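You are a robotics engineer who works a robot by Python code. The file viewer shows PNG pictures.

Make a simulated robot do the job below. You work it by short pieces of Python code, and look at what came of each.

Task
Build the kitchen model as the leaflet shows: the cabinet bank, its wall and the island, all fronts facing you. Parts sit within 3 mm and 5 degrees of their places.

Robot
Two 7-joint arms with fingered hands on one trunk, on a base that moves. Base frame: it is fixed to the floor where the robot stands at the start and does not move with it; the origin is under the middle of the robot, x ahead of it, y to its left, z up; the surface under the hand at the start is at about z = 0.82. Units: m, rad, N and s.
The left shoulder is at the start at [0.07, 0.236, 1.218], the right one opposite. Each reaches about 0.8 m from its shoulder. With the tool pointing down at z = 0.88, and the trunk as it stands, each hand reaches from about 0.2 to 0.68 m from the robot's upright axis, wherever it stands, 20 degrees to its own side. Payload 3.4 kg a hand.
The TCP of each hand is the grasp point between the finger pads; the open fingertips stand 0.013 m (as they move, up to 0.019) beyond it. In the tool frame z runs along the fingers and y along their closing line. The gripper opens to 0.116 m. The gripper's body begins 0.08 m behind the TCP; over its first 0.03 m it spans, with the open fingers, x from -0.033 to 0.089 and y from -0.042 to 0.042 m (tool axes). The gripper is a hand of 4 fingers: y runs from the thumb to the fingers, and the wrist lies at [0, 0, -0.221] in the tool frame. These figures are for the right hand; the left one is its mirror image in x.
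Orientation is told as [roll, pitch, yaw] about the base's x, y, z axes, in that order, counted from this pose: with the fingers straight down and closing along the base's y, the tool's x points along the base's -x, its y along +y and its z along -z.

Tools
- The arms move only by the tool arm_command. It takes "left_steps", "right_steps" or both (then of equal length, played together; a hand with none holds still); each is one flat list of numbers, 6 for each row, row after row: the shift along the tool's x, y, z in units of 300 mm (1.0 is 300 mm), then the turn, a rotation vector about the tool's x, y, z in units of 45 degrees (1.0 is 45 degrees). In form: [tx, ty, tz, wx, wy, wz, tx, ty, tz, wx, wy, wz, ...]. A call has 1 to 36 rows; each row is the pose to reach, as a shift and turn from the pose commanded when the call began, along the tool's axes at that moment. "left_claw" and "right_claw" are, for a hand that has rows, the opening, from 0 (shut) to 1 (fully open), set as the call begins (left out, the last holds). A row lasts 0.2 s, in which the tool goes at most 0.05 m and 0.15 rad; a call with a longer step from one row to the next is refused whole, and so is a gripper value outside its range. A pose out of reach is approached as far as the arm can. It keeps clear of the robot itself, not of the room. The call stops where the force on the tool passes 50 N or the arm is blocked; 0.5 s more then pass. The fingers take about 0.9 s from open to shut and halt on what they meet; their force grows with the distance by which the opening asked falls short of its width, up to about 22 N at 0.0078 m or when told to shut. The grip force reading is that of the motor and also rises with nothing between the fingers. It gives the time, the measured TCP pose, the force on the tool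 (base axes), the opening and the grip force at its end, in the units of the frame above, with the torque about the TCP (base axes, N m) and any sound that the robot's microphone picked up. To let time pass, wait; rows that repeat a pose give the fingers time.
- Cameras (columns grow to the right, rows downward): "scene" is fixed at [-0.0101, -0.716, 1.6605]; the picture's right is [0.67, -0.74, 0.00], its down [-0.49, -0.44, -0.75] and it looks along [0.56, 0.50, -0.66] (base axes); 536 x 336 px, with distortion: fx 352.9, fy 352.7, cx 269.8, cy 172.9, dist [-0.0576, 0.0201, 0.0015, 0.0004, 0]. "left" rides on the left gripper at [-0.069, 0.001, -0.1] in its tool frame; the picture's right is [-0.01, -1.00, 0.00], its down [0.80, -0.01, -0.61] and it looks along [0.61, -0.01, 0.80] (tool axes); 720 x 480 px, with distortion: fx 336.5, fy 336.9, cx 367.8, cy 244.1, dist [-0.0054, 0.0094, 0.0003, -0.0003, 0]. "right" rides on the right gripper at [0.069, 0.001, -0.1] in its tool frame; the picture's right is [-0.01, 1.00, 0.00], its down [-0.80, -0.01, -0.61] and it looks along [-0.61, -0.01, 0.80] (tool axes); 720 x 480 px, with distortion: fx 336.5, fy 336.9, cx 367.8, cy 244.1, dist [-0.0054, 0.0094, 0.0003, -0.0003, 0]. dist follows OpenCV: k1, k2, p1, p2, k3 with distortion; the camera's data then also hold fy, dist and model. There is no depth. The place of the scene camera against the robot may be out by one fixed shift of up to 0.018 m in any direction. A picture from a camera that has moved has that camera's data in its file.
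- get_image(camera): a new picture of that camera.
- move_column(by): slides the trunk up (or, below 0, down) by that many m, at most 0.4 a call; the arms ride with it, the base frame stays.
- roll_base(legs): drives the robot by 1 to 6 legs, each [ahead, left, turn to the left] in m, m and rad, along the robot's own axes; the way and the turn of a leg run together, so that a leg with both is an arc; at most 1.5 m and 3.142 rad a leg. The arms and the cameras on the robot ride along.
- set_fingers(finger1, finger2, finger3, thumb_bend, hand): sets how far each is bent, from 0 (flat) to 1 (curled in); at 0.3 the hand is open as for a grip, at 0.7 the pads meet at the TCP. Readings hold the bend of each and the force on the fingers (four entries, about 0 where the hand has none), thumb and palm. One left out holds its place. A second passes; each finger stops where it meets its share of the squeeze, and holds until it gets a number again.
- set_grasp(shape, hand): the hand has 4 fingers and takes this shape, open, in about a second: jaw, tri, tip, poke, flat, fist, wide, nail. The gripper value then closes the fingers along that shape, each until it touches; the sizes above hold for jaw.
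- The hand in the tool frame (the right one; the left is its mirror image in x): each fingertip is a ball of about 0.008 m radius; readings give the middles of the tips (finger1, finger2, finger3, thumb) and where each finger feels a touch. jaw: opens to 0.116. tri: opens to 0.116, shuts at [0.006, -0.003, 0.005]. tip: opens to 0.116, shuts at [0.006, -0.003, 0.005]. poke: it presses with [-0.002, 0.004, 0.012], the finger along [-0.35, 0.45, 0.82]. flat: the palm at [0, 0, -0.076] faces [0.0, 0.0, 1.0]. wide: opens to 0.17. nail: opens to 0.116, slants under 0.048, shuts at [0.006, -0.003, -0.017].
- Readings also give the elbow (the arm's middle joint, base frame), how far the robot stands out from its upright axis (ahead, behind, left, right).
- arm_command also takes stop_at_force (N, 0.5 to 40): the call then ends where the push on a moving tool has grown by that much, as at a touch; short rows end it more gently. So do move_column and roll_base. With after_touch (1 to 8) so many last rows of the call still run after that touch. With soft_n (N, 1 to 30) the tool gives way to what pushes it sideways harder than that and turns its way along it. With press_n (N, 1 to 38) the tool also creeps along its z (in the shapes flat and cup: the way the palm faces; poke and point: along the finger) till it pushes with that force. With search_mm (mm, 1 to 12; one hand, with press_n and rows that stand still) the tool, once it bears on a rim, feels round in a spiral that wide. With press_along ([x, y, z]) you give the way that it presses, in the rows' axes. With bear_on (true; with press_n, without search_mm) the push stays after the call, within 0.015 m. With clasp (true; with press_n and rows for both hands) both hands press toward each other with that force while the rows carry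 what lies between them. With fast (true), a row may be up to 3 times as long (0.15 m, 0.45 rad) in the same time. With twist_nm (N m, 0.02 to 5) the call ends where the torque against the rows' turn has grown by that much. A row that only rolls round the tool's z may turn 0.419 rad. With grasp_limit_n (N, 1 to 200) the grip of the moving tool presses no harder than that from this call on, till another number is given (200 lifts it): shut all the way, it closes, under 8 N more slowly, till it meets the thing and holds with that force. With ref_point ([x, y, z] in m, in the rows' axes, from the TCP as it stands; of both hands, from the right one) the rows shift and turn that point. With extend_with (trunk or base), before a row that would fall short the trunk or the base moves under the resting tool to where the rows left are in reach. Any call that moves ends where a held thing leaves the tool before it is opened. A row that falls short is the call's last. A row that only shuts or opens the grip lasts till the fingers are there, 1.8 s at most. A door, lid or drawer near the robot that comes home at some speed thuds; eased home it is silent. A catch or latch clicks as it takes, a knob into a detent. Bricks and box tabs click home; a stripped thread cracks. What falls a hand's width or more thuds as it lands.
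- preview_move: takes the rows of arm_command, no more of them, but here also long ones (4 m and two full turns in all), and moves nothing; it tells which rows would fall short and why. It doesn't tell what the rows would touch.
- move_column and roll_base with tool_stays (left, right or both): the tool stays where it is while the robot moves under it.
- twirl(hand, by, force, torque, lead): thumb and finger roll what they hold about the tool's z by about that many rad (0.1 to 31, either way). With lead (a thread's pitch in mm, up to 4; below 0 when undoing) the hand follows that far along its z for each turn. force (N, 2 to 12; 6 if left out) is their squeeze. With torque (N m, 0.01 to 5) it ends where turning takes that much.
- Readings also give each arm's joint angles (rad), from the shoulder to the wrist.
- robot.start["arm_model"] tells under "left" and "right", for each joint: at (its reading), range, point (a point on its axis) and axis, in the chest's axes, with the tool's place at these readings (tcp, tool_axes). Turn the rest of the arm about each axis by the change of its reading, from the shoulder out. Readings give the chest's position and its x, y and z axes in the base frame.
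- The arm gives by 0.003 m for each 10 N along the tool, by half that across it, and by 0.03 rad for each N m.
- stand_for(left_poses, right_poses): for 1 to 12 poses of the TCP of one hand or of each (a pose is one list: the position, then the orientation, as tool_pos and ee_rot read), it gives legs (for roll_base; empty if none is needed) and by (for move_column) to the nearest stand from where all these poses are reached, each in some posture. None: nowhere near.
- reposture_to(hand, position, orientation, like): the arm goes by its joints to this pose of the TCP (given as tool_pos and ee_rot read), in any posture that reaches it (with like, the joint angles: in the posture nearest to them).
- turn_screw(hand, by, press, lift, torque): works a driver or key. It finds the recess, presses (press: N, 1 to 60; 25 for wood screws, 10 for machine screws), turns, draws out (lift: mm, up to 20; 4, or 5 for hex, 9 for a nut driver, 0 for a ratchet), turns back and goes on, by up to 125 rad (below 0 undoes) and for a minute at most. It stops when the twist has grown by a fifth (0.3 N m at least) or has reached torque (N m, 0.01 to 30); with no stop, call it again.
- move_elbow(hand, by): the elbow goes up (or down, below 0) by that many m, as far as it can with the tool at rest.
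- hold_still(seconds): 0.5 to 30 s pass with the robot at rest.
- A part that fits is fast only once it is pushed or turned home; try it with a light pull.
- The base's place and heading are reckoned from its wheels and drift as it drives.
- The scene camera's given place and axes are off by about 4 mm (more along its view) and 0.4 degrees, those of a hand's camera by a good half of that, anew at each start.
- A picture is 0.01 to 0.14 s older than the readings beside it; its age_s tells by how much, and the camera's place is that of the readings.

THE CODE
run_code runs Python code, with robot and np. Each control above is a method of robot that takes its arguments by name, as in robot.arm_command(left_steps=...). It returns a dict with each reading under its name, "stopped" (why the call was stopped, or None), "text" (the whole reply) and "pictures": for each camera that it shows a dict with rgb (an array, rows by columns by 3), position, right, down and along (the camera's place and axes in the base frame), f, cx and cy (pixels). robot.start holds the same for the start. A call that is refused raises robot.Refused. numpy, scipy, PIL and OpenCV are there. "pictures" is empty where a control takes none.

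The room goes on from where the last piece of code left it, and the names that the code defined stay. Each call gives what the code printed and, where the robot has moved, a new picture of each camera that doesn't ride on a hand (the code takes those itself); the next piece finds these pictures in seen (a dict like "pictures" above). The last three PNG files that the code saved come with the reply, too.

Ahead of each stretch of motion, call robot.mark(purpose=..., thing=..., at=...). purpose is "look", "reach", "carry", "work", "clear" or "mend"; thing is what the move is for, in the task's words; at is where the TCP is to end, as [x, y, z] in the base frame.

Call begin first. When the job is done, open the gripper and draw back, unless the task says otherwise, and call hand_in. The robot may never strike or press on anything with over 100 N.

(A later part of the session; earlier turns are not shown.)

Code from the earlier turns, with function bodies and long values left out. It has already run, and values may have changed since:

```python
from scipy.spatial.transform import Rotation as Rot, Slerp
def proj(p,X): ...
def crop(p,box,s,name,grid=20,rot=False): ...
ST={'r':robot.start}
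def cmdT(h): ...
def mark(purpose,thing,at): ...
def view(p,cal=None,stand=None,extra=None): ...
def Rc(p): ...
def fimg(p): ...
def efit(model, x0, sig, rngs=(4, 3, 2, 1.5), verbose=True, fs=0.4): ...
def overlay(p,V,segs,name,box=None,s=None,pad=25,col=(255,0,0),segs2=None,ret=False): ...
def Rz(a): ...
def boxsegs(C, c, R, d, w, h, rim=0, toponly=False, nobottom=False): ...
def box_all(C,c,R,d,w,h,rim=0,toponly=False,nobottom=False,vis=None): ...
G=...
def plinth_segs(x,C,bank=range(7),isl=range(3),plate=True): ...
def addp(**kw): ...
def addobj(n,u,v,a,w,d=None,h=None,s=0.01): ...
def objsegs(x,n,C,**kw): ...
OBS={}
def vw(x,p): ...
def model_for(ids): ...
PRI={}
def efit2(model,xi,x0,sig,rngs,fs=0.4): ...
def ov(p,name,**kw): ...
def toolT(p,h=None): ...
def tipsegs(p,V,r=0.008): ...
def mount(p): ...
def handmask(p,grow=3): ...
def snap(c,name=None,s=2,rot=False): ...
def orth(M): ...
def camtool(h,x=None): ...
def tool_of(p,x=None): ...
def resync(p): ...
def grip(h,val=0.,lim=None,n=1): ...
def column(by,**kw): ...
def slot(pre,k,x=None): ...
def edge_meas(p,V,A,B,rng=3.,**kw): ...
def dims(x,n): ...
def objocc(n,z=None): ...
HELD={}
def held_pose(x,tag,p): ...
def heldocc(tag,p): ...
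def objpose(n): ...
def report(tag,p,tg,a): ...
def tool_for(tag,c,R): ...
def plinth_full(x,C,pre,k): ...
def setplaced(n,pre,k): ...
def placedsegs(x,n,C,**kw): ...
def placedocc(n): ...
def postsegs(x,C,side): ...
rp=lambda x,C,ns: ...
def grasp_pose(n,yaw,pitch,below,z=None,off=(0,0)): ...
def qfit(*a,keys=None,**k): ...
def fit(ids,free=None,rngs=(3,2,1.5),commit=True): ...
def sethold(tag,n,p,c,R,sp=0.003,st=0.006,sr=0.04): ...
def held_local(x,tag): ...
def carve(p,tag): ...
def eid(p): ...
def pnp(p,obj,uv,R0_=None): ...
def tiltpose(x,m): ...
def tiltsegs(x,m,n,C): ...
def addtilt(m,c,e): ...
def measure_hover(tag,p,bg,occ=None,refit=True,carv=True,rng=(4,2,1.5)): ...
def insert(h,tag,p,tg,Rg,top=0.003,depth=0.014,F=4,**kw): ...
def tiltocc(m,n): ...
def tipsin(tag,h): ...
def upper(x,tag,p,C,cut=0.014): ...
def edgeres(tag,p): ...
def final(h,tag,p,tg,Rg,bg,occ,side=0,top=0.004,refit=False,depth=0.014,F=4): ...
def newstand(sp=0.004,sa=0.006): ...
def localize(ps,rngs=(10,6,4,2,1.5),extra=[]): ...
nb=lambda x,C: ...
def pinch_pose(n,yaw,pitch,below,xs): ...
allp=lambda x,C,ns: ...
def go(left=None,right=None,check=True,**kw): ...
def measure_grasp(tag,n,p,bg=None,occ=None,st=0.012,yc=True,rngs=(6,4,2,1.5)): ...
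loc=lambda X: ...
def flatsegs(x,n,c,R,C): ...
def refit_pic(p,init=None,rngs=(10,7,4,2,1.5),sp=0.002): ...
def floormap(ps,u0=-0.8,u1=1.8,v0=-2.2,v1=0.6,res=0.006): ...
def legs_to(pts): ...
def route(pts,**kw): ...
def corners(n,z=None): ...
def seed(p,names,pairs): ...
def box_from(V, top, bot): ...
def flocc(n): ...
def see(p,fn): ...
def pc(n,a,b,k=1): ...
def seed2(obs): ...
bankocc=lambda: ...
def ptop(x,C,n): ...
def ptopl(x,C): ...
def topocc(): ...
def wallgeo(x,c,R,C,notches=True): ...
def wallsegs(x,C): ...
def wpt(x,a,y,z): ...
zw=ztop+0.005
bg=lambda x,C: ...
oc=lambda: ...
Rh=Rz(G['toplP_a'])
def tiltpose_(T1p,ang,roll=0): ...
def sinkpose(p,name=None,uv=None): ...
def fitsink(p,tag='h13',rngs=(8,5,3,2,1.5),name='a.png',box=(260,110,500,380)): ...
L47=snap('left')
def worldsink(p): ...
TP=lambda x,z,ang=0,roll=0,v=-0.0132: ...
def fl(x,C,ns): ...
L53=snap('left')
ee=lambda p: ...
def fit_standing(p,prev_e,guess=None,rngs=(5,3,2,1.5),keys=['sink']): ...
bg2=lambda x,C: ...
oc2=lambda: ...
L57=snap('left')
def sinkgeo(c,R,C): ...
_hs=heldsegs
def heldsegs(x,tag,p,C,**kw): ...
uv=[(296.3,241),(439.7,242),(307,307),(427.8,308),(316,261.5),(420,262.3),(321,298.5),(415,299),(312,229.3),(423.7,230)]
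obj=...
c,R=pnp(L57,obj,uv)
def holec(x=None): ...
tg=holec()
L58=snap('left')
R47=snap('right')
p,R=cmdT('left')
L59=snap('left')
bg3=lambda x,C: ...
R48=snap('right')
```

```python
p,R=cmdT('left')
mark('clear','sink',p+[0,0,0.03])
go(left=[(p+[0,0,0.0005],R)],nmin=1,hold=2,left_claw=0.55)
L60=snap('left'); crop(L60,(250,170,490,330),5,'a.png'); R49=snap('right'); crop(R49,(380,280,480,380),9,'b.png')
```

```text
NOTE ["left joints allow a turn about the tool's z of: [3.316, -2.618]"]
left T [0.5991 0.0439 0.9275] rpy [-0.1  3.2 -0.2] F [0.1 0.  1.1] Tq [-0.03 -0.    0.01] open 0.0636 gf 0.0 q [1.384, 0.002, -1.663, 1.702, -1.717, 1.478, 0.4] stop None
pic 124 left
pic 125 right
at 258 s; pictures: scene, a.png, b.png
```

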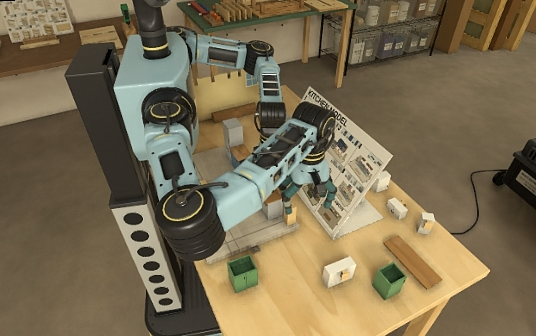

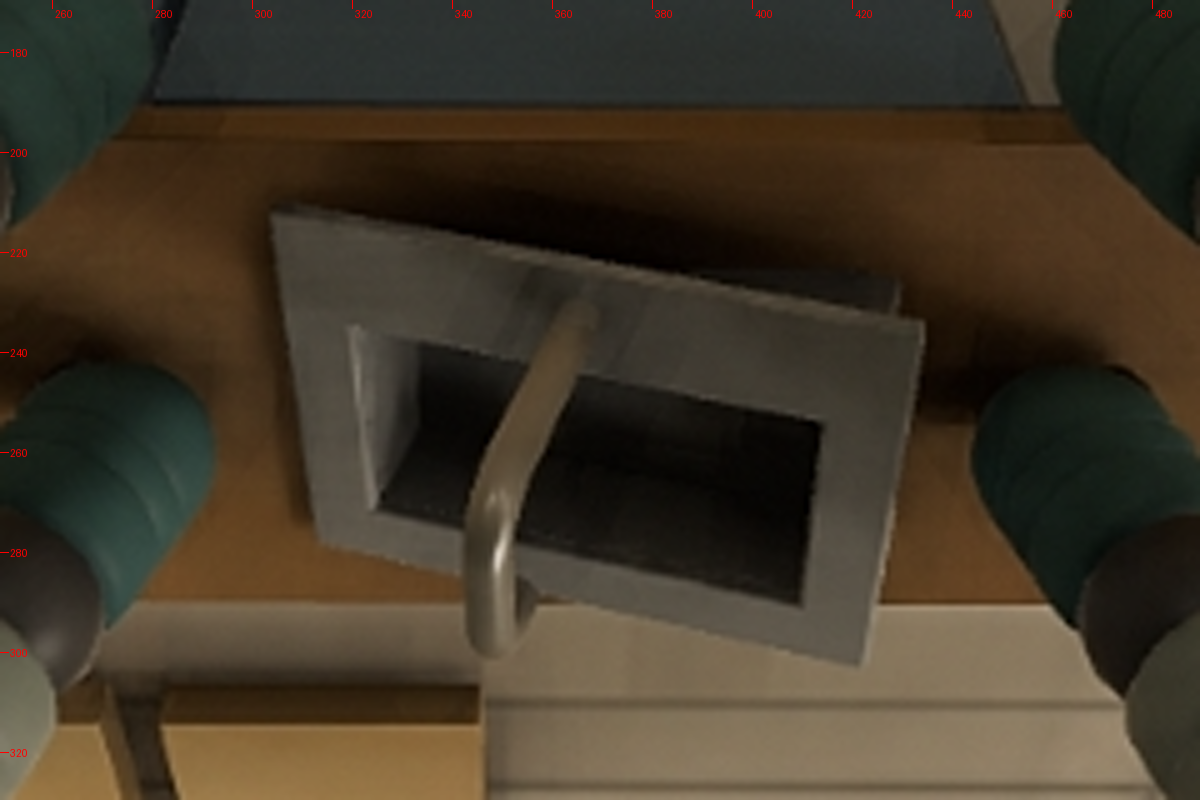

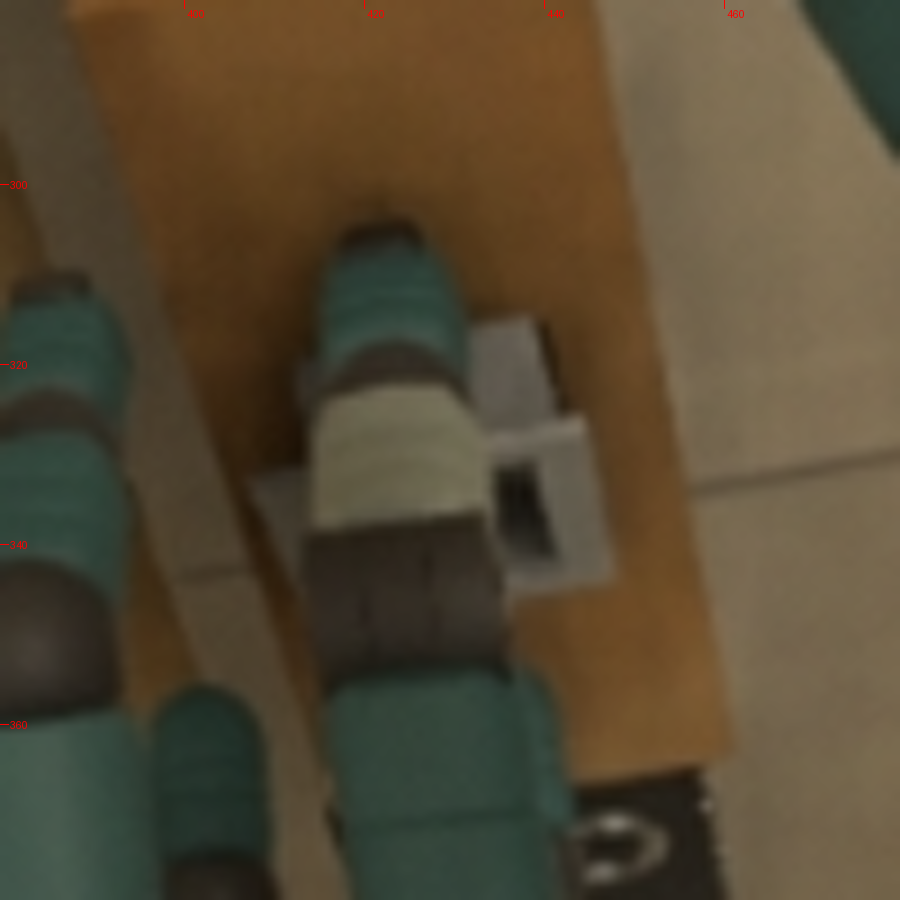

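```python
uv=[(304,213),(433.7,235.5),(313.5,277.5),(421.7,302.8),(319.3,234.5),(413.7,254.3),(323.5,271),(409.7,290.7),(428.8,224)]
obj=np.array([(18.85,25.75,15.8),(18.85,-25.75,15.8),(-18.85,25.75,15.8),(-18.85,-25.75,15.8),(8.55,19.6,15.8),(8.55,-19.6,15.8),(-12.55,19.6,15.8),(-12.55,-19.6,15.8),(11.5,-22.9,0)])/1000
for i in range(6): addp(**{eid(L60)+str(i):(ee(L59)[i],0.0012)})
c,R=pnp(L60,obj,uv); sethold('h13','sink',L60,c,R,sp=0.002,st=0.03,sr=0.03)
carve(L60,'h13'); see(L60,bg3); L60['occ']=lambda:oc2()+[heldocc('h13',L60)]
qfit([L60['id']],free=[eid(L60)],rngs=(3,2,1.5)); print(np.round(ee(L60),4))
OBS[L60['id']]=(L60,lambda x,C:heldsegs(x,'h13',L60,C)[:8]); L60['occ']=lambda:[]
qfit([L60['id']],free=['h13_'],rngs=(2,1.5))
def inhole(p,tag='h13'):
    c,R=held_pose(G,tag,p); H=holec()-[0.00205,0,0]
    print('rot',np.degrees(Rot.from_matrix(R).as_euler('xyz')).round(1))
    for o in [(11.5,-22.9,0),(-15.6,-22.9,0),(11.5,22.9,0),(-15.6,22.9,0),(11.5,22.9,14.2),(-15.6,22.9,14.2),(0,25.75,14.2),(0,-25.75,15.8)]: print(o,((c+R@np.array(o)/1000-H)*1000).round(1))
    t,Rt=tool_of(p); print('tips',[((t+Rt@np.array(f)-H)*1000).round(1).tolist() for f in p['st']['left_fingertips']])
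inhole(L60); OBS[L60['id']]=(L60,lambda x,C:heldsegs(x,'h13',L60,C)+bg3(x,C)); ov(L60,'a.png',box=(280,190,460,320),s=7)
```

```text
res [[-0.9, -0.8], [-0.4, 0.5], [-0.5, 0.4], [0.3, -0.3], [0.6, 0.6], [0.2, -0.7], [0.6, 0.1], [-0.4, -0.8], [0.6, 1.1]]
n 363 med px 0.2
[-0.0014  0.0016  0.0013 -0.0015 -0.0012 -0.0017]
n 192 med px 0.17
rot [-16.7  -0.2  -0.1]
(11.5, -22.9, 0) [ 14.5 -25.7   1.6]
(-15.6, -22.9, 0) [-12.6 -25.7   1.5]
(11.5, 22.9, 0) [ 14.6  18.1 -11.6]
(-15.6, 22.9, 0) [-12.5  18.2 -11.7]
(11.5, 22.9, 14.2) [14.6 22.2  2. ]
(-15.6, 22.9, 14.2) [-12.5  22.3   1.9]
(0, 25.75, 14.2) [ 3.1 25.   1.1]
(0, -25.75, 15.8) [  3.  -23.9  17.5]
tips [[39.7, 38.6, 5.7], [1.9, 38.7, 8.9], [1.6, -41.4, 7.6], [39.8, -40.5, 5.9]]
at 258 s; pictures: a.png
```

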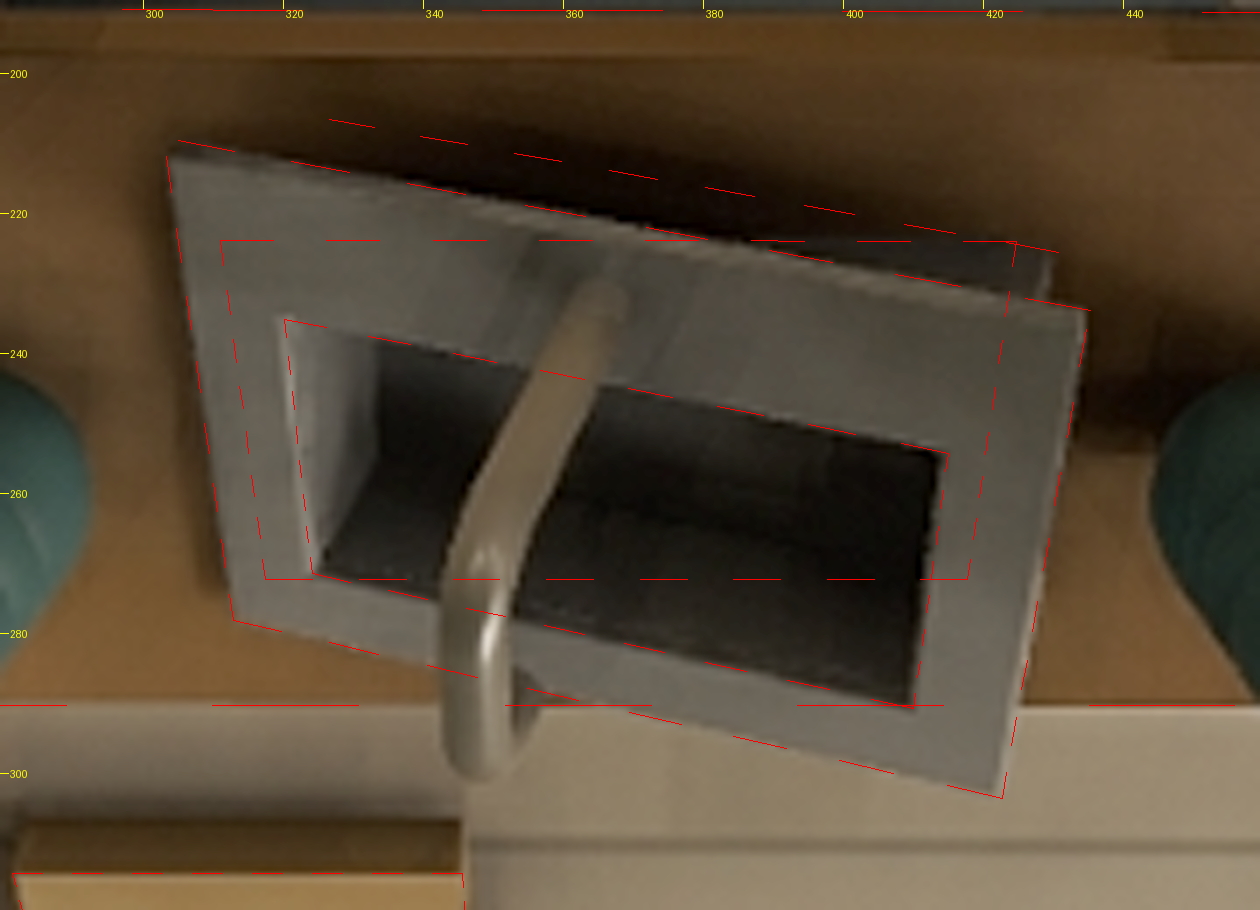

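```python
resync(L60); p,R=cmdT('left')
H=holec()-[0.00205,0,0]; f3=np.array(ST['r']['left_fingertips'][2])
def tipat(x,y,z): return (H+np.array([x,y,z])/1000-R@f3,R)
mark('work','sink',tipat(0,-20.5,10)[0])
go(left=[tipat(1,-40,27),tipat(0.3,-20.5,28.5),tipat(0.3,-20.5,26)],v=0.008,blend=0.004,hold=1)
L61=snap('left')
for i in range(6): addp(**{eid(L61)+str(i):(ee(L60)[i],0.0012)})
cs,Rs=held_pose(G,'h13',L60)
see(L61,lambda x,C:bg3(x,C)+sinkgeo(cs,Rs,C)[:8]); L61['occ']=lambda:oc2()
qfit([L61['id']],free=[eid(L61)],rngs=(6,4,2,1.5)); t,Rt=tool_of(L61); print('tip3',((t+Rt@np.array(ST['r']['left_fingertips'][2])-H)*1000).round(1))
ov(L61,'a.png',box=(280,150,560,330))
```

```text
tool by camera [0.5993 0.0447 0.9273] [-0.19  3.21 -0.21]
NOTE ["left joints allow a turn about the tool's z of: [3.316, -2.793]"]
left T [0.5983 0.0639 0.946 ] rpy [-0.2  3.2 -0.2] F [-0.8  0.8  0.6] Tq [0.01 0.01 0.  ] open 0.0636 gf 0.1 q [1.414, 0.073, -1.635, 1.812, -1.693, 1.506, 0.433] stop None
pic 126 left
n 532 med px 0.18
tip3 [  0.2 -21.2  26.2]
at 259 s; pictures: scene, a.png
```

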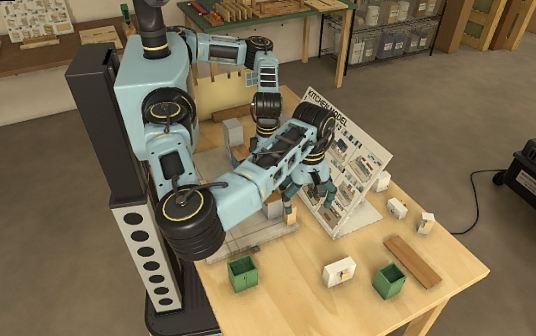

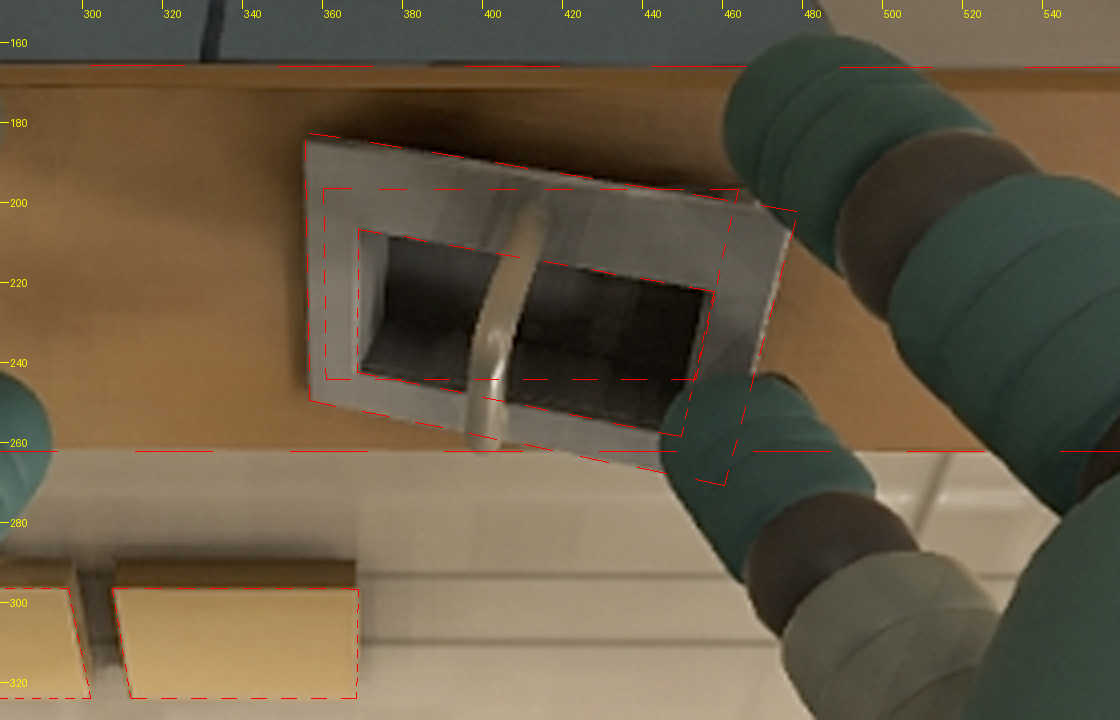

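```python
p,R=cmdT('left')
r=go(left=[(p+[0,0.0008,-0.0015],R),(p+[0,0.0008,-0.005],R)],v=0.0012,blend=0,hold=2,stop_at_force=6)
print(r['left_fingertips'],r['left_finger forces'],r.get('left_touch'))
L62=snap('left'); crop(L62,(320,160,520,300),6,'a.png')
```

```text
NOTE ["left joints allow a turn about the tool's z of: [3.316, -2.618]"]
left T [0.5985 0.0649 0.9433] rpy [-0.5  3.4 -0.2] F [ 0.6 -0.7  4.7] Tq [-0.22  0.07  0.02] open 0.0636 gf 0.0 q [1.408, 0.079, -1.641, 1.815, -1.7, 1.497, 0.433] stop None
[[-0.0189, 0.0406, 0.0047], [0.0191, 0.0393, 0.0037], [0.0191, -0.0401, 0.0044], [-0.0192, -0.0398, 0.0048]] [0.1, 0.1, 5.0, 0.0, 0.1, 0.0] [None, None, [0.0137, -0.0438, 0.0126], None]
pic 127 left
at 261 s; pictures: scene, a.png
```

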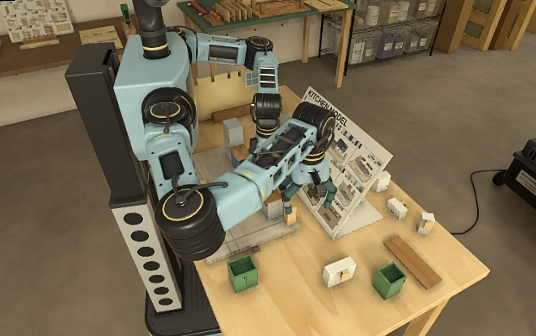

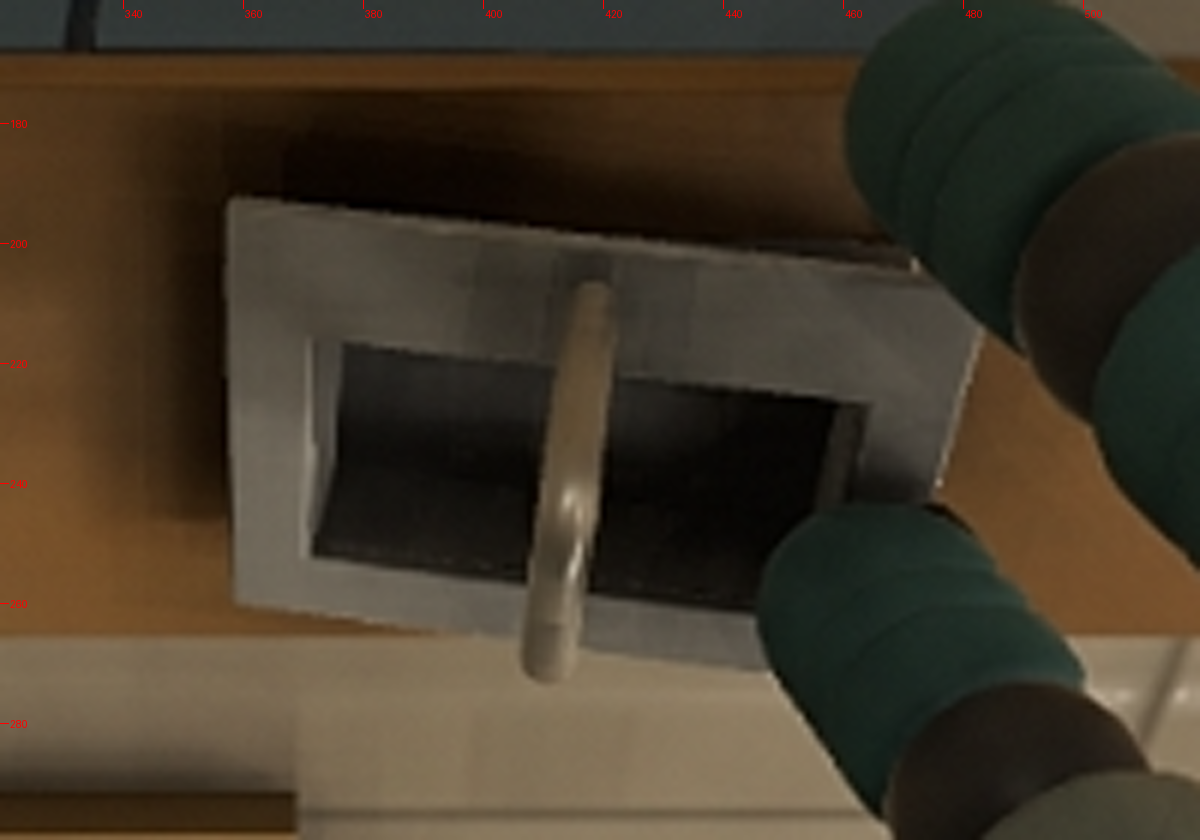

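```python
uv=[(357.7,193.7),(358.7,260),(371,215.7),(464.5,226.7),(371,252.5),(472,200.5)]
obj=np.array([(18.85,25.75,15.8),(-18.85,25.75,15.8),(8.55,19.6,15.8),(8.55,-19.6,15.8),(-12.55,19.6,15.8),(11.5,-22.9,0)])/1000
for i in range(6): addp(**{eid(L62)+str(i):(ee(L61)[i],0.0012)})
c,R=pnp(L62,obj,uv); sethold('h13','sink',L62,c,R,sp=0.002,st=0.05,sr=0.03)
see(L62,bg3); L62['occ']=lambda:oc2()+[heldocc('h13',L62)]
qfit([L62['id']],free=[eid(L62)],rngs=(3,2,1.5)); print(np.round(ee(L62),4))
OBS[L62['id']]=(L62,lambda x,C:heldsegs(x,'h13',L62,C)[:8]); L62['occ']=lambda:[]
qfit([L62['id']],free=['h13_'],rngs=(3,2,1.5))
inhole(L62); OBS[L62['id']]=(L62,lambda x,C:heldsegs(x,'h13',L62,C)+bg3(x,C)); ov(L62,'a.png',box=(340,170,500,290),s=7)
```

```text
res [[-0.4, 0.1], [-0.3, 0.2], [0.6, 0.1], [-0.1, -0.2], [0.0, -0.3], [0.2, 0.2]]
n 345 med px 0.18
[-0.0012  0.0008  0.0018 -0.0018 -0.0006 -0.0006]
n 153 med px 0.14
rot [-11.9  -0.3   0.8]
(11.5, -22.9, 0) [ 14.9 -25.2   2.3]
(-15.6, -22.9, 0) [-12.2 -25.6   2.2]
(11.5, 22.9, 0) [14.4 19.6 -7.1]
(-15.6, 22.9, 0) [-12.7  19.2  -7.2]
(11.5, 22.9, 14.2) [14.3 22.5  6.8]
(-15.6, 22.9, 14.2) [-12.8  22.1   6.7]
(0, 25.75, 14.2) [ 2.8 25.1  6.1]
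(0, -25.75, 15.8) [  3.4 -24.9  18.3]
tips [[37.8, 61.0, 21.2], [-0.1, 59.8, 24.3], [-0.2, -19.6, 24.3], [38.0, -19.4, 21.7]]
at 261 s; pictures: a.png
```

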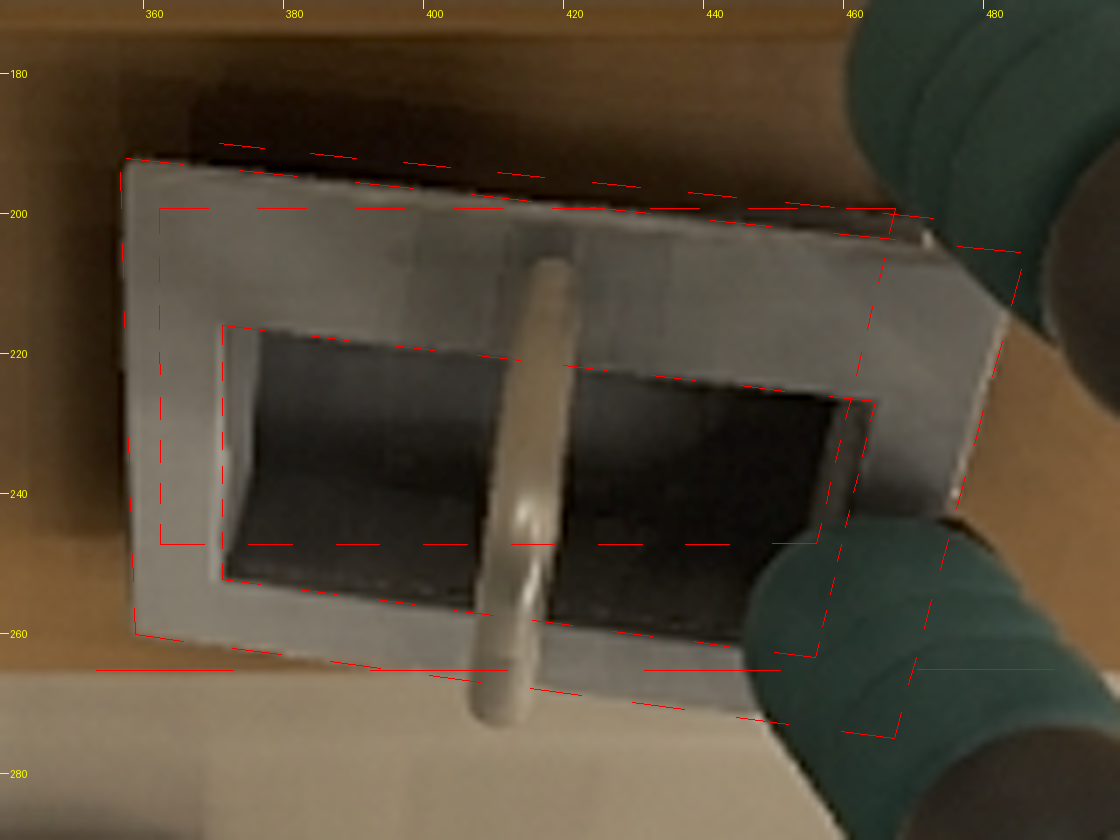

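```python
p,R=cmdT('left')
r=go(left=[(p+[0,0.0003,-0.0015],R)],v=0.001,blend=0,hold=8)
print(r['left_fingertips'],r['left_finger forces'],r.get('left_touch'))
L63=snap('left'); crop(L63,(320,160,520,300),6,'a.png')
def track(p,prevp,tag='h13',rngs=(6,4,2,1.5)):
    for i in range(6): addp(**{eid(p)+str(i):(ee(prevp)[i],0.0012)})
    see(p,bg3); p['occ']=lambda:oc2()+[heldocc(tag,p)]
    qfit([p['id']],free=[eid(p)],rngs=(3,2,1.5))
    OBS[p['id']]=(p,lambda x,C:heldsegs(x,tag,p,C)[:8]); p['occ']=lambda:[]
    for i in range(3): PRI[f'{tag}_r{i}']=G[f'{tag}_r{i}']
    qfit([p['id']],free=[tag+'_'],rngs=rngs); inhole(p,tag); OBS[p['id']]=(p,lambda x,C:heldsegs(x,tag,p,C)+bg3(x,C))
track(L63,L62); ov(L63,'b.png',box=(340,170,500,290),s=7)
```

```text
NOTE ["left joints allow a turn about the tool's z of: [3.316, -2.618]"]
left T [0.5984 0.0652 0.9428] rpy [-0.9  3.6 -0.4] F [-0.6 -0.1 10.6] Tq [-0.42  0.16 -0.08] open 0.0633 gf 0.1 q [1.405, 0.087, -1.641, 1.819, -1.702, 1.491, 0.422] stop None
[[-0.0189, 0.0406, 0.0047], [0.0191, 0.0393, 0.0037], [0.0193, -0.0401, 0.0053], [-0.0192, -0.0398, 0.0048]] [0.1, 0.1, 9.4, 0.1, 0.0, 0.0] [None, None, [0.0132, -0.0438, 0.0128], None]
pic 128 left
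n 353 med px 0.16
n 152 med px 0.11
rot [-13.3  -0.2   0.7]
(11.5, -22.9, 0) [ 15.2 -25.1   2.2]
(-15.6, -22.9, 0) [-11.8 -25.5   2.1]
(11.5, 22.9, 0) [14.7 19.4 -8.4]
(-15.6, 22.9, 0) [-12.4  19.1  -8.5]
(11.5, 22.9, 14.2) [14.7 22.7  5.4]
(-15.6, 22.9, 14.2) [-12.4  22.4   5.4]
(0, 25.75, 14.2) [ 3.1 25.3  4.8]
(0, -25.75, 15.8) [  3.7 -24.4  18.2]
tips [[38.6, 61.5, 20.4], [0.7, 60.4, 23.7], [0.0, -19.0, 23.4], [38.5, -18.9, 21.6]]
at 264 s; pictures: scene, a.png, b.png
```

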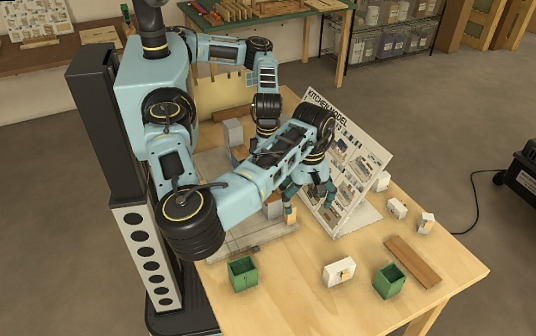

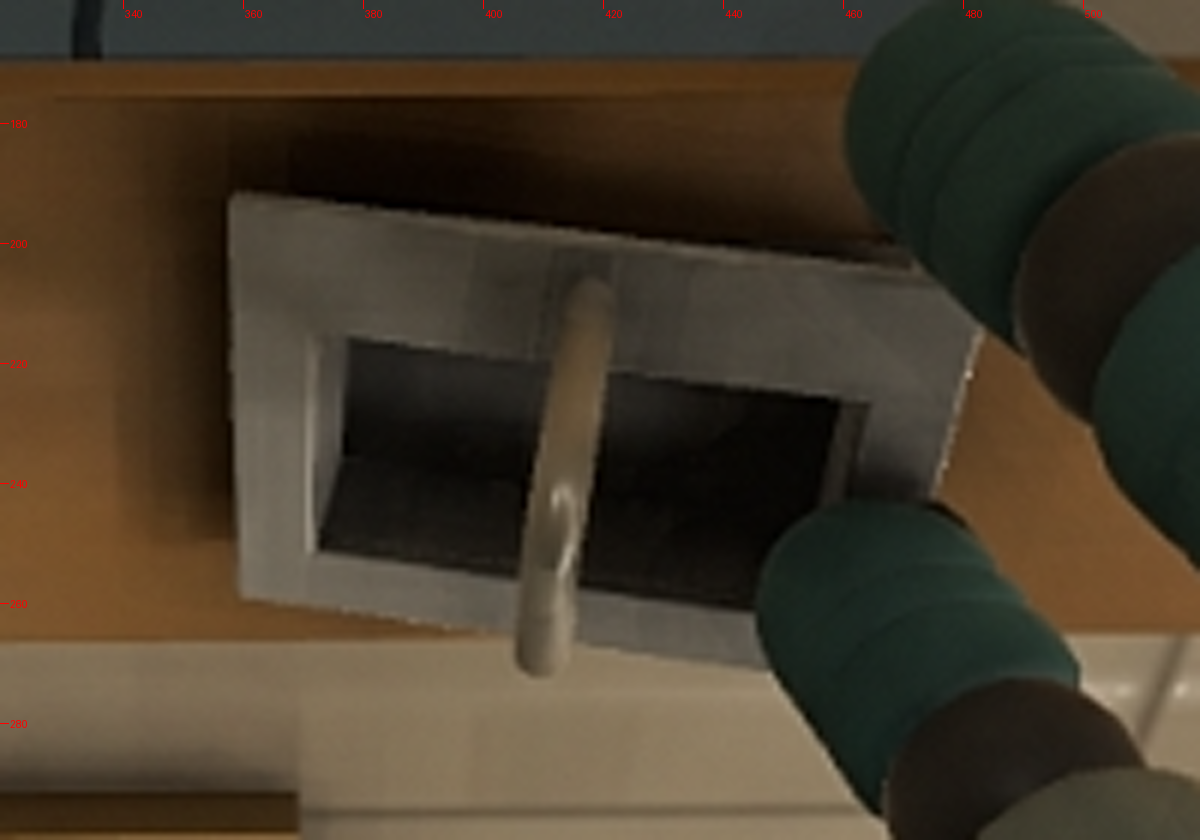

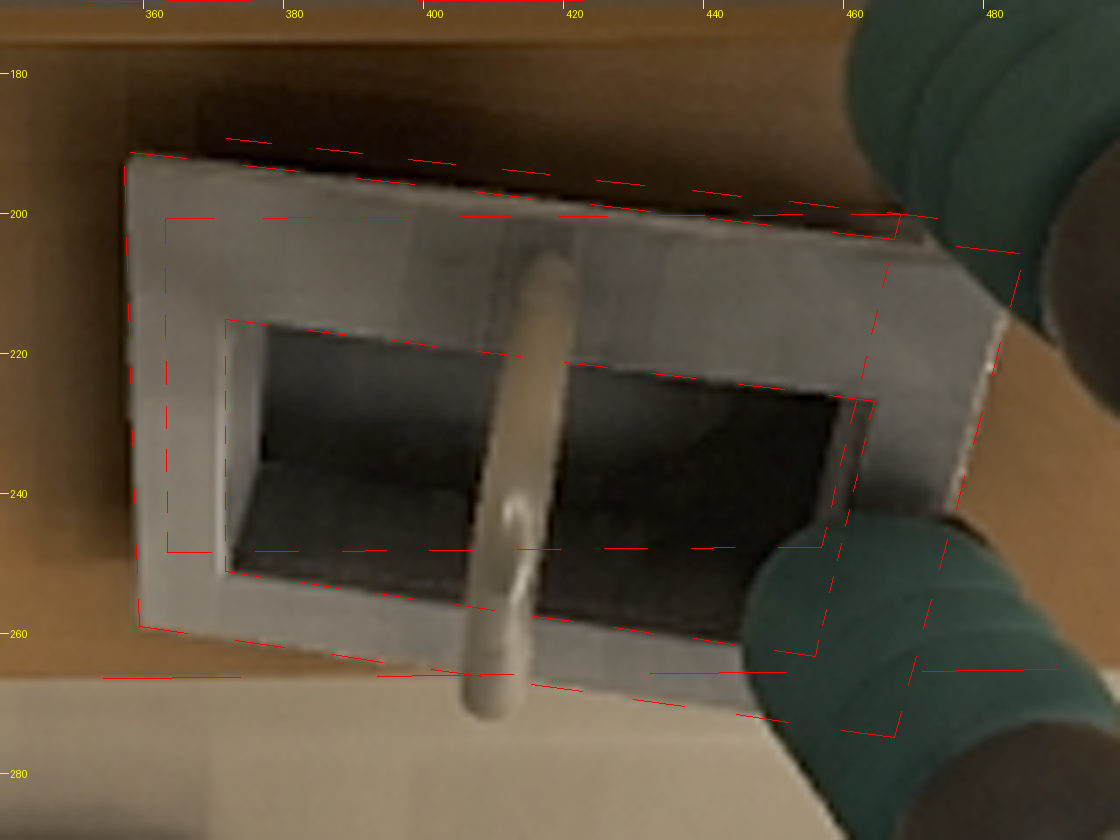

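```python
p,R=cmdT('left')
go(left=[(p+[0,0.0008,0.008],R)],v=0.002,blend=0,hold=1)
L64=snap('left')
c,Rs=held_pose(G,'h13',L60); 
for i in range(6): addp(**{eid(L64)+str(i):(ee(L61)[i],0.0012)})
sethold('h13','sink',L64,c,Rs,sp=0.002,st=0.05,sr=0.03)
track(L64,L61); ov(L64,'b.png',box=(340,160,500,290),s=7)
c,Rs=held_pose(G,'h13',L64)
# shape of the tap, from the earlier side view
V=vw(G,L53); c53=None
for o in [(14.6,0,16),(14.6,0,34),(7,0,37.7),(-0.6,0,32),(7,0,31.8)]: print(o,((c+Rs@np.array(o)/1000-H)*1000).round(1),proj(vw(G,L64),c+Rs@np.array(o)/1000).round(1))
```

```text
NOTE ["left joints allow a turn about the tool's z of: [3.316, -2.793]"]
left T [0.5969 0.0681 0.9489] rpy [-0.1  3.3 -0.3] F [-1.   0.8 -0.5] Tq [ 0.02 -0.    0.03] open 0.0632 gf 0.0 q [1.417, 0.08, -1.632, 1.822, -1.688, 1.511, 0.436] stop None
pic 129 left
n 375 med px 0.17
n 78 med px 0.46
rot [-13.4  -1.6  -0.6]
(11.5, -22.9, 0) [ 15.1 -47.9 -11.6]
(-15.6, -22.9, 0) [-12.  -47.6 -12.3]
(11.5, 22.9, 0) [ 15.9  -3.4 -22.2]
(-15.6, 22.9, 0) [-11.2  -3.1 -23. ]
(11.5, 22.9, 14.2) [15.5 -0.1 -8.4]
(-15.6, 22.9, 14.2) [-11.6   0.2  -9.2]
(0, 25.75, 14.2) [ 4.1  2.8 -9.4]
(0, -25.75, 15.8) [  3.1 -46.9   4.1]
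tips [[38.2, 62.3, 26.7], [0.3, 61.2, 29.8], [0.3, -17.2, 28.7], [38.2, -18.1, 26.7]]
(14.6, 0, 16) [ 18.2 -22.   -1.3] [[466.  184.6]]
(14.6, 0, 34) [ 17.7 -17.8  16.2] [[465.1 207.4]]
(7, 0, 37.7) [ 10.1 -16.9  19.6] [[461.1 227.1]]
(-0.6, 0, 32) [  2.6 -18.1  13.9] [[458.  232.4]]
(7, 0, 31.8) [ 10.2 -18.2  13.9] [[461.5 218.7]]
at 266 s; pictures: scene, b.png
```

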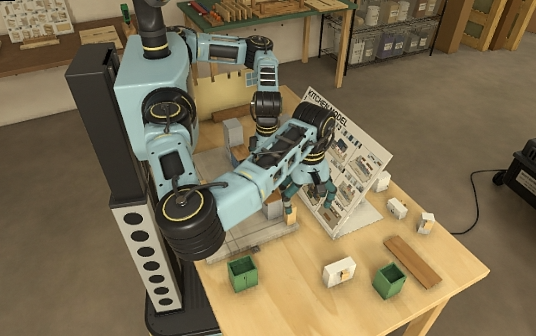

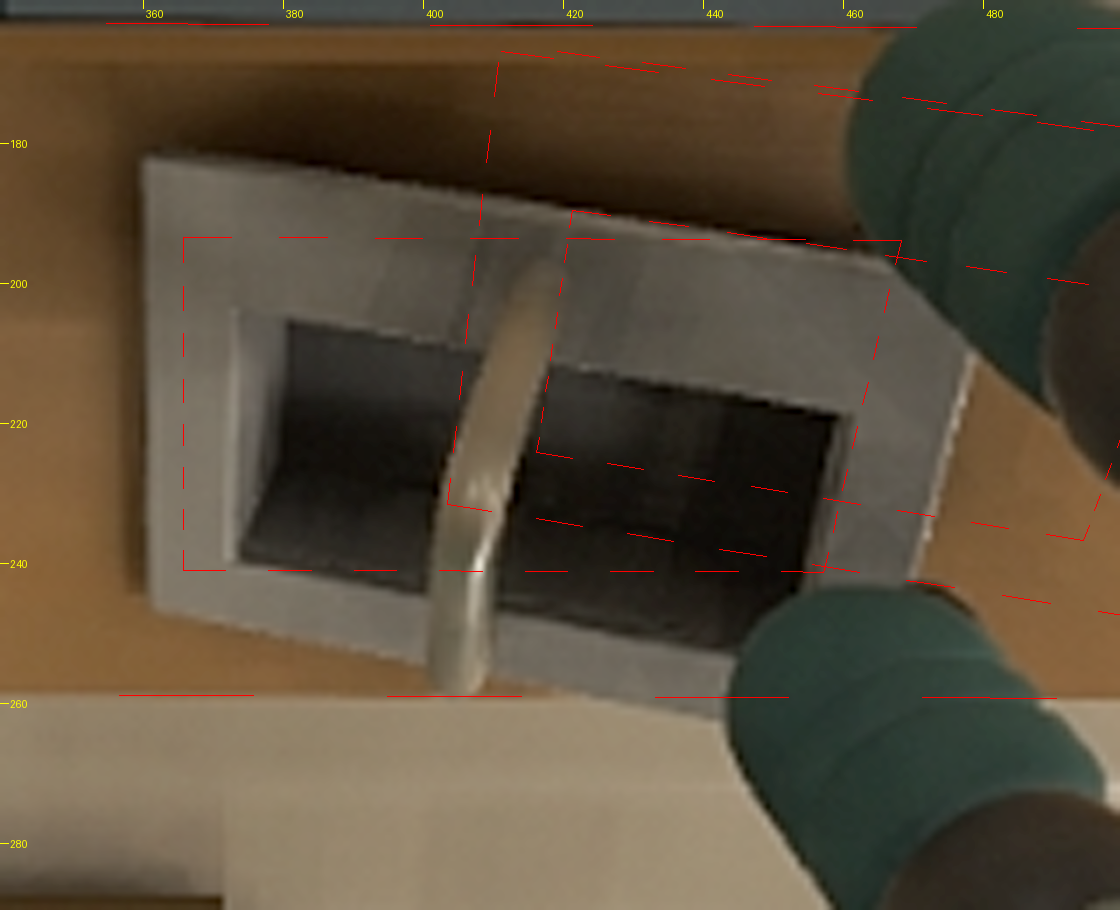

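```python
uv=[(360.2,182.5),(361.2,246.5),(372.3,203.5),(462,219),(373,239.5)]
obj=np.array([(18.85,25.75,15.8),(-18.85,25.75,15.8),(8.55,19.6,15.8),(8.55,-19.6,15.8),(-12.55,19.6,15.8)])/1000
R0s=Rot.from_euler('x',-16.7,degrees=True).as_matrix(); c0=H+np.array([14.5,-25.5,1.6])/1000-R0s@[0.0115,-0.0229,0]
sethold('h13','sink',L64,c0,R0s,sp=0.002,st=0.03,sr=0.02); handmask(L64)
track(L64,L61,rngs=(4,3,2,1.5))
c,Rs=held_pose(G,'h13',L64)
tap=lambda c,R:[(c+R@np.array(a)/1000,c+R@np.array(b)/1000) for a,b in (((14.6,0,16),(14.6,0,36)),((14.6,0,37.7),(0,0,37.7)),((-0.6,0,37),(-0.6,0,32)))]
V=vw(G,L64); overlay(L64,V,sinkgeo(c,Rs,V['position'])[:8]+tap(c,Rs),'b.png',box=(340,160,500,290),s=7)
for o in [(14.6,0,16),(14.6,0,34),(7,0,37.7),(-0.6,0,32),(7,0,31.8)]: print(o,((c+Rs@np.array(o)/1000-H)*1000).round(1))
crop(L47,(290,220,400,290),10,'a.png')
```

```text
n 375 med px 0.17
n 154 med px 0.1
rot [-16.4  -0.2   0.1]
(11.5, -22.9, 0) [ 14.6 -25.2   1.6]
(-15.6, -22.9, 0) [-12.5 -25.3   1.5]
(11.5, 22.9, 0) [ 14.6  18.7 -11.3]
(-15.6, 22.9, 0) [-12.5  18.7 -11.4]
(11.5, 22.9, 14.2) [14.5 22.7  2.3]
(-15.6, 22.9, 14.2) [-12.6  22.7   2.2]
(0, 25.75, 14.2) [ 3.  25.5  1.5]
(0, -25.75, 15.8) [  3.  -23.5  17.6]
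tips [[38.2, 62.4, 26.7], [0.3, 61.2, 29.9], [0.3, -17.2, 28.7], [38.2, -18.0, 26.7]]
(14.6, 0, 16) [17.6  1.3 10.5]
(14.6, 0, 34) [17.5  6.4 27.8]
(7, 0, 37.7) [ 9.9  7.4 31.3]
(-0.6, 0, 32) [ 2.3  5.8 25.8]
(7, 0, 31.8) [ 9.9  5.7 25.7]
at 266 s; pictures: b.png, a.png
```

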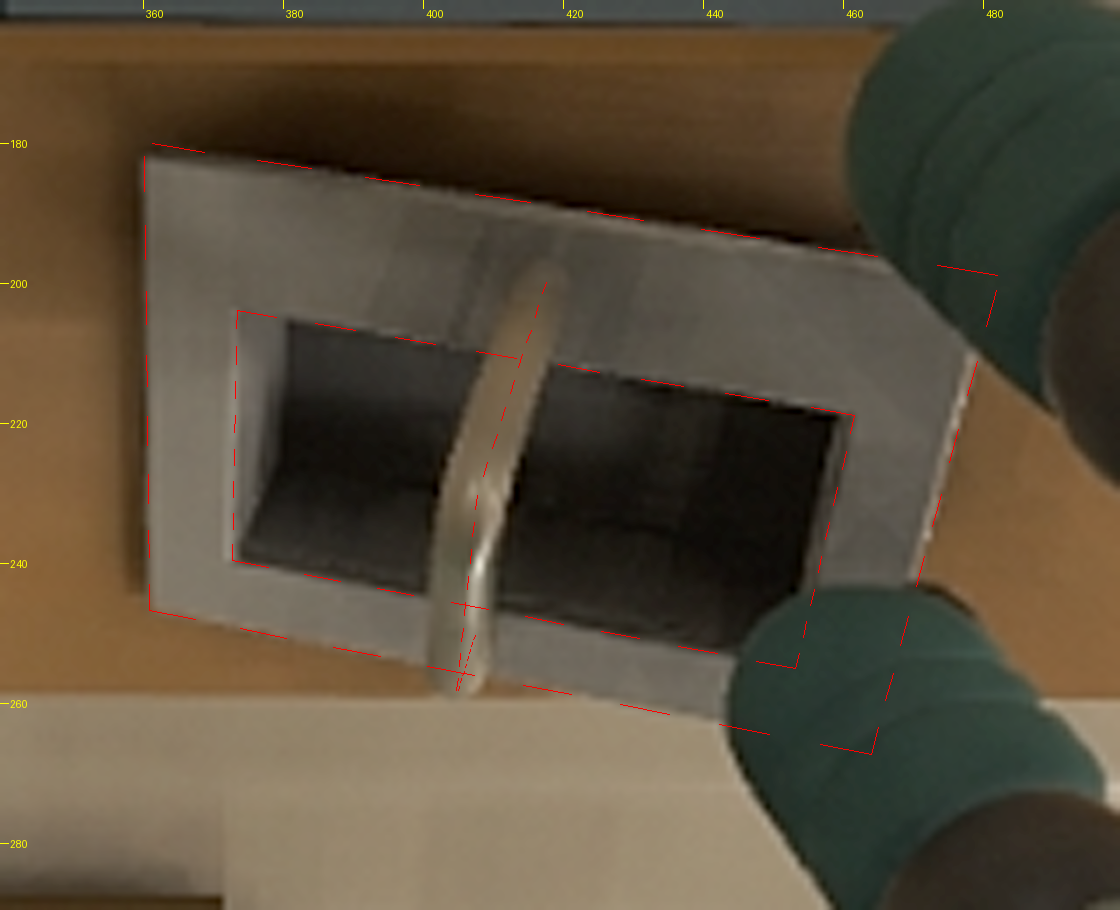

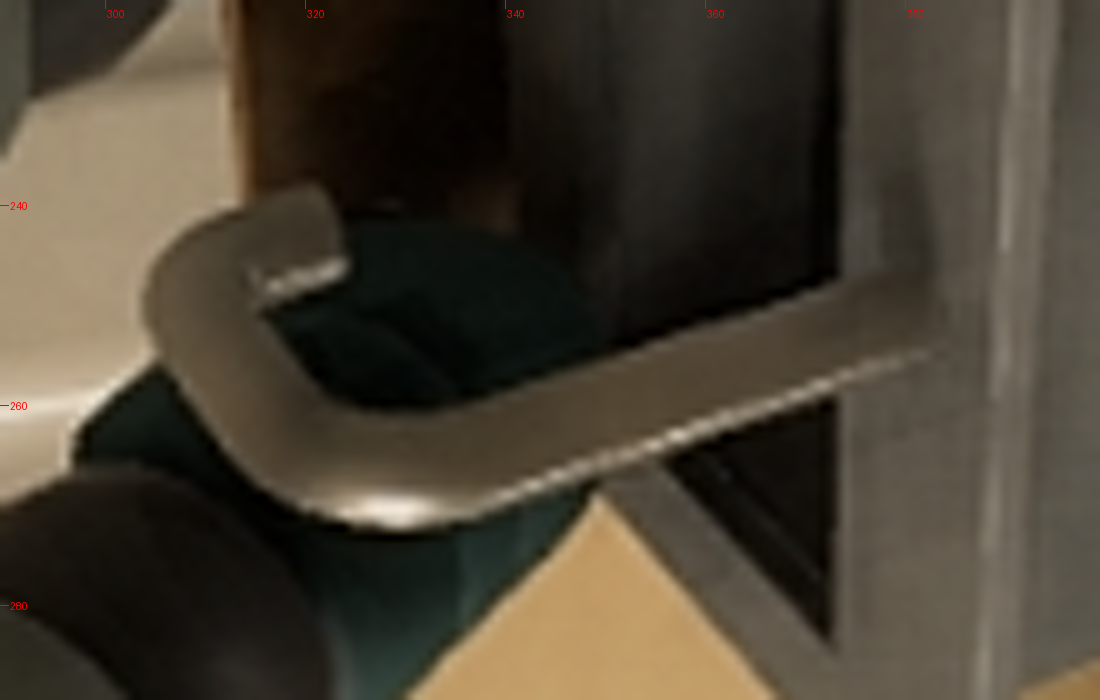

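```python
resync(L64); p,R=cmdT('left')
def pairat(x,y,z,zt_=0.0042): return (H+np.array([x,y,z])/1000-R@[0.019,0,zt_],R)
mark('mend','sink',pairat(9,6.5,24.5)[0])
go(left=[pairat(9,6.5,28.5)],v=0.006,blend=0,quiet=True)
r=go(left=[pairat(9,6.5,24.6)],v=0.002,blend=0,hold=1,left_claw=0.2,grasp_limit_n=3)
def track2(p,prevp,tag='h13',rngs=(5,3,2,1.5)):
    c,Rs=held_pose(G,tag,prevp)
    for i in range(6): addp(**{eid(p)+str(i):(ee(prevp)[i],0.0012)})
    sethold(tag,'sink',p,c,Rs,sp=0.003,st=0.08,sr=0.02)
    see(p,bg3); p['occ']=lambda:oc2()+[heldocc(tag,p)]
    qfit([p['id']],free=[eid(p)],rngs=(5,3,2,1.5)); sethold(tag,'sink',p,c,Rs,sp=0.003,st=0.08,sr=0.02)
    OBS[p['id']]=(p,lambda x,C:heldsegs(x,tag,p,C)[:8]); p['occ']=lambda:[]
    qfit([p['id']],free=[tag+'_'],rngs=rngs); inhole(p,tag); OBS[p['id']]=(p,lambda x,C:heldsegs(x,tag,p,C)[:8]+bg3(x,C)+tap(*held_pose(x,tag,p)))
L65=snap('left'); track2(L65,L64); ov(L65,'a.png',box=(280,150,470,310),s=6)
R50=snap('right'); crop(R50,(380,290,480,390),9,'b.png')
```

```text
tool by camera [0.5977 0.0671 0.9482] [-0.06  3.21 -0.18]
NOTE ["left joints allow a turn about the tool's z of: [3.316, -2.618]"]
NOTE ["left joints allow a turn about the tool's z of: [3.316, -2.618]"]
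left T [0.608  0.0518 0.9428] rpy [-0.1  3.3 -0.3] F [1.2 0.1 0.1] Tq [-0.    0.01  0.  ] open 0.0232 gf 0.1 q [1.412, 0.037, -1.635, 1.735, -1.688, 1.504, 0.393] stop None
pic 130 left
n 291 med px 0.15
n 104 med px 0.08
rot [-16.8  -0.    0.2]
(11.5, -22.9, 0) [ 15.1 -24.8   2.3]
(-15.6, -22.9, 0) [-12.  -24.9   2.3]
(11.5, 22.9, 0) [ 15.   19.  -10.9]
(-15.6, 22.9, 0) [-12.1  18.9 -11. ]
(11.5, 22.9, 14.2) [14.9 23.1  2.7]
(-15.6, 22.9, 14.2) [-12.2  23.    2.6]
(0, 25.75, 14.2) [ 3.4 25.8  1.8]
(0, -25.75, 15.8) [  3.6 -23.   18.3]
tips [[46.6, 25.0, 23.9], [9.5, 26.1, 24.9], [9.6, -10.3, 25.8], [46.6, -11.9, 22.9]]
pic 131 right
at 269 s; pictures: scene, a.png, b.png
```

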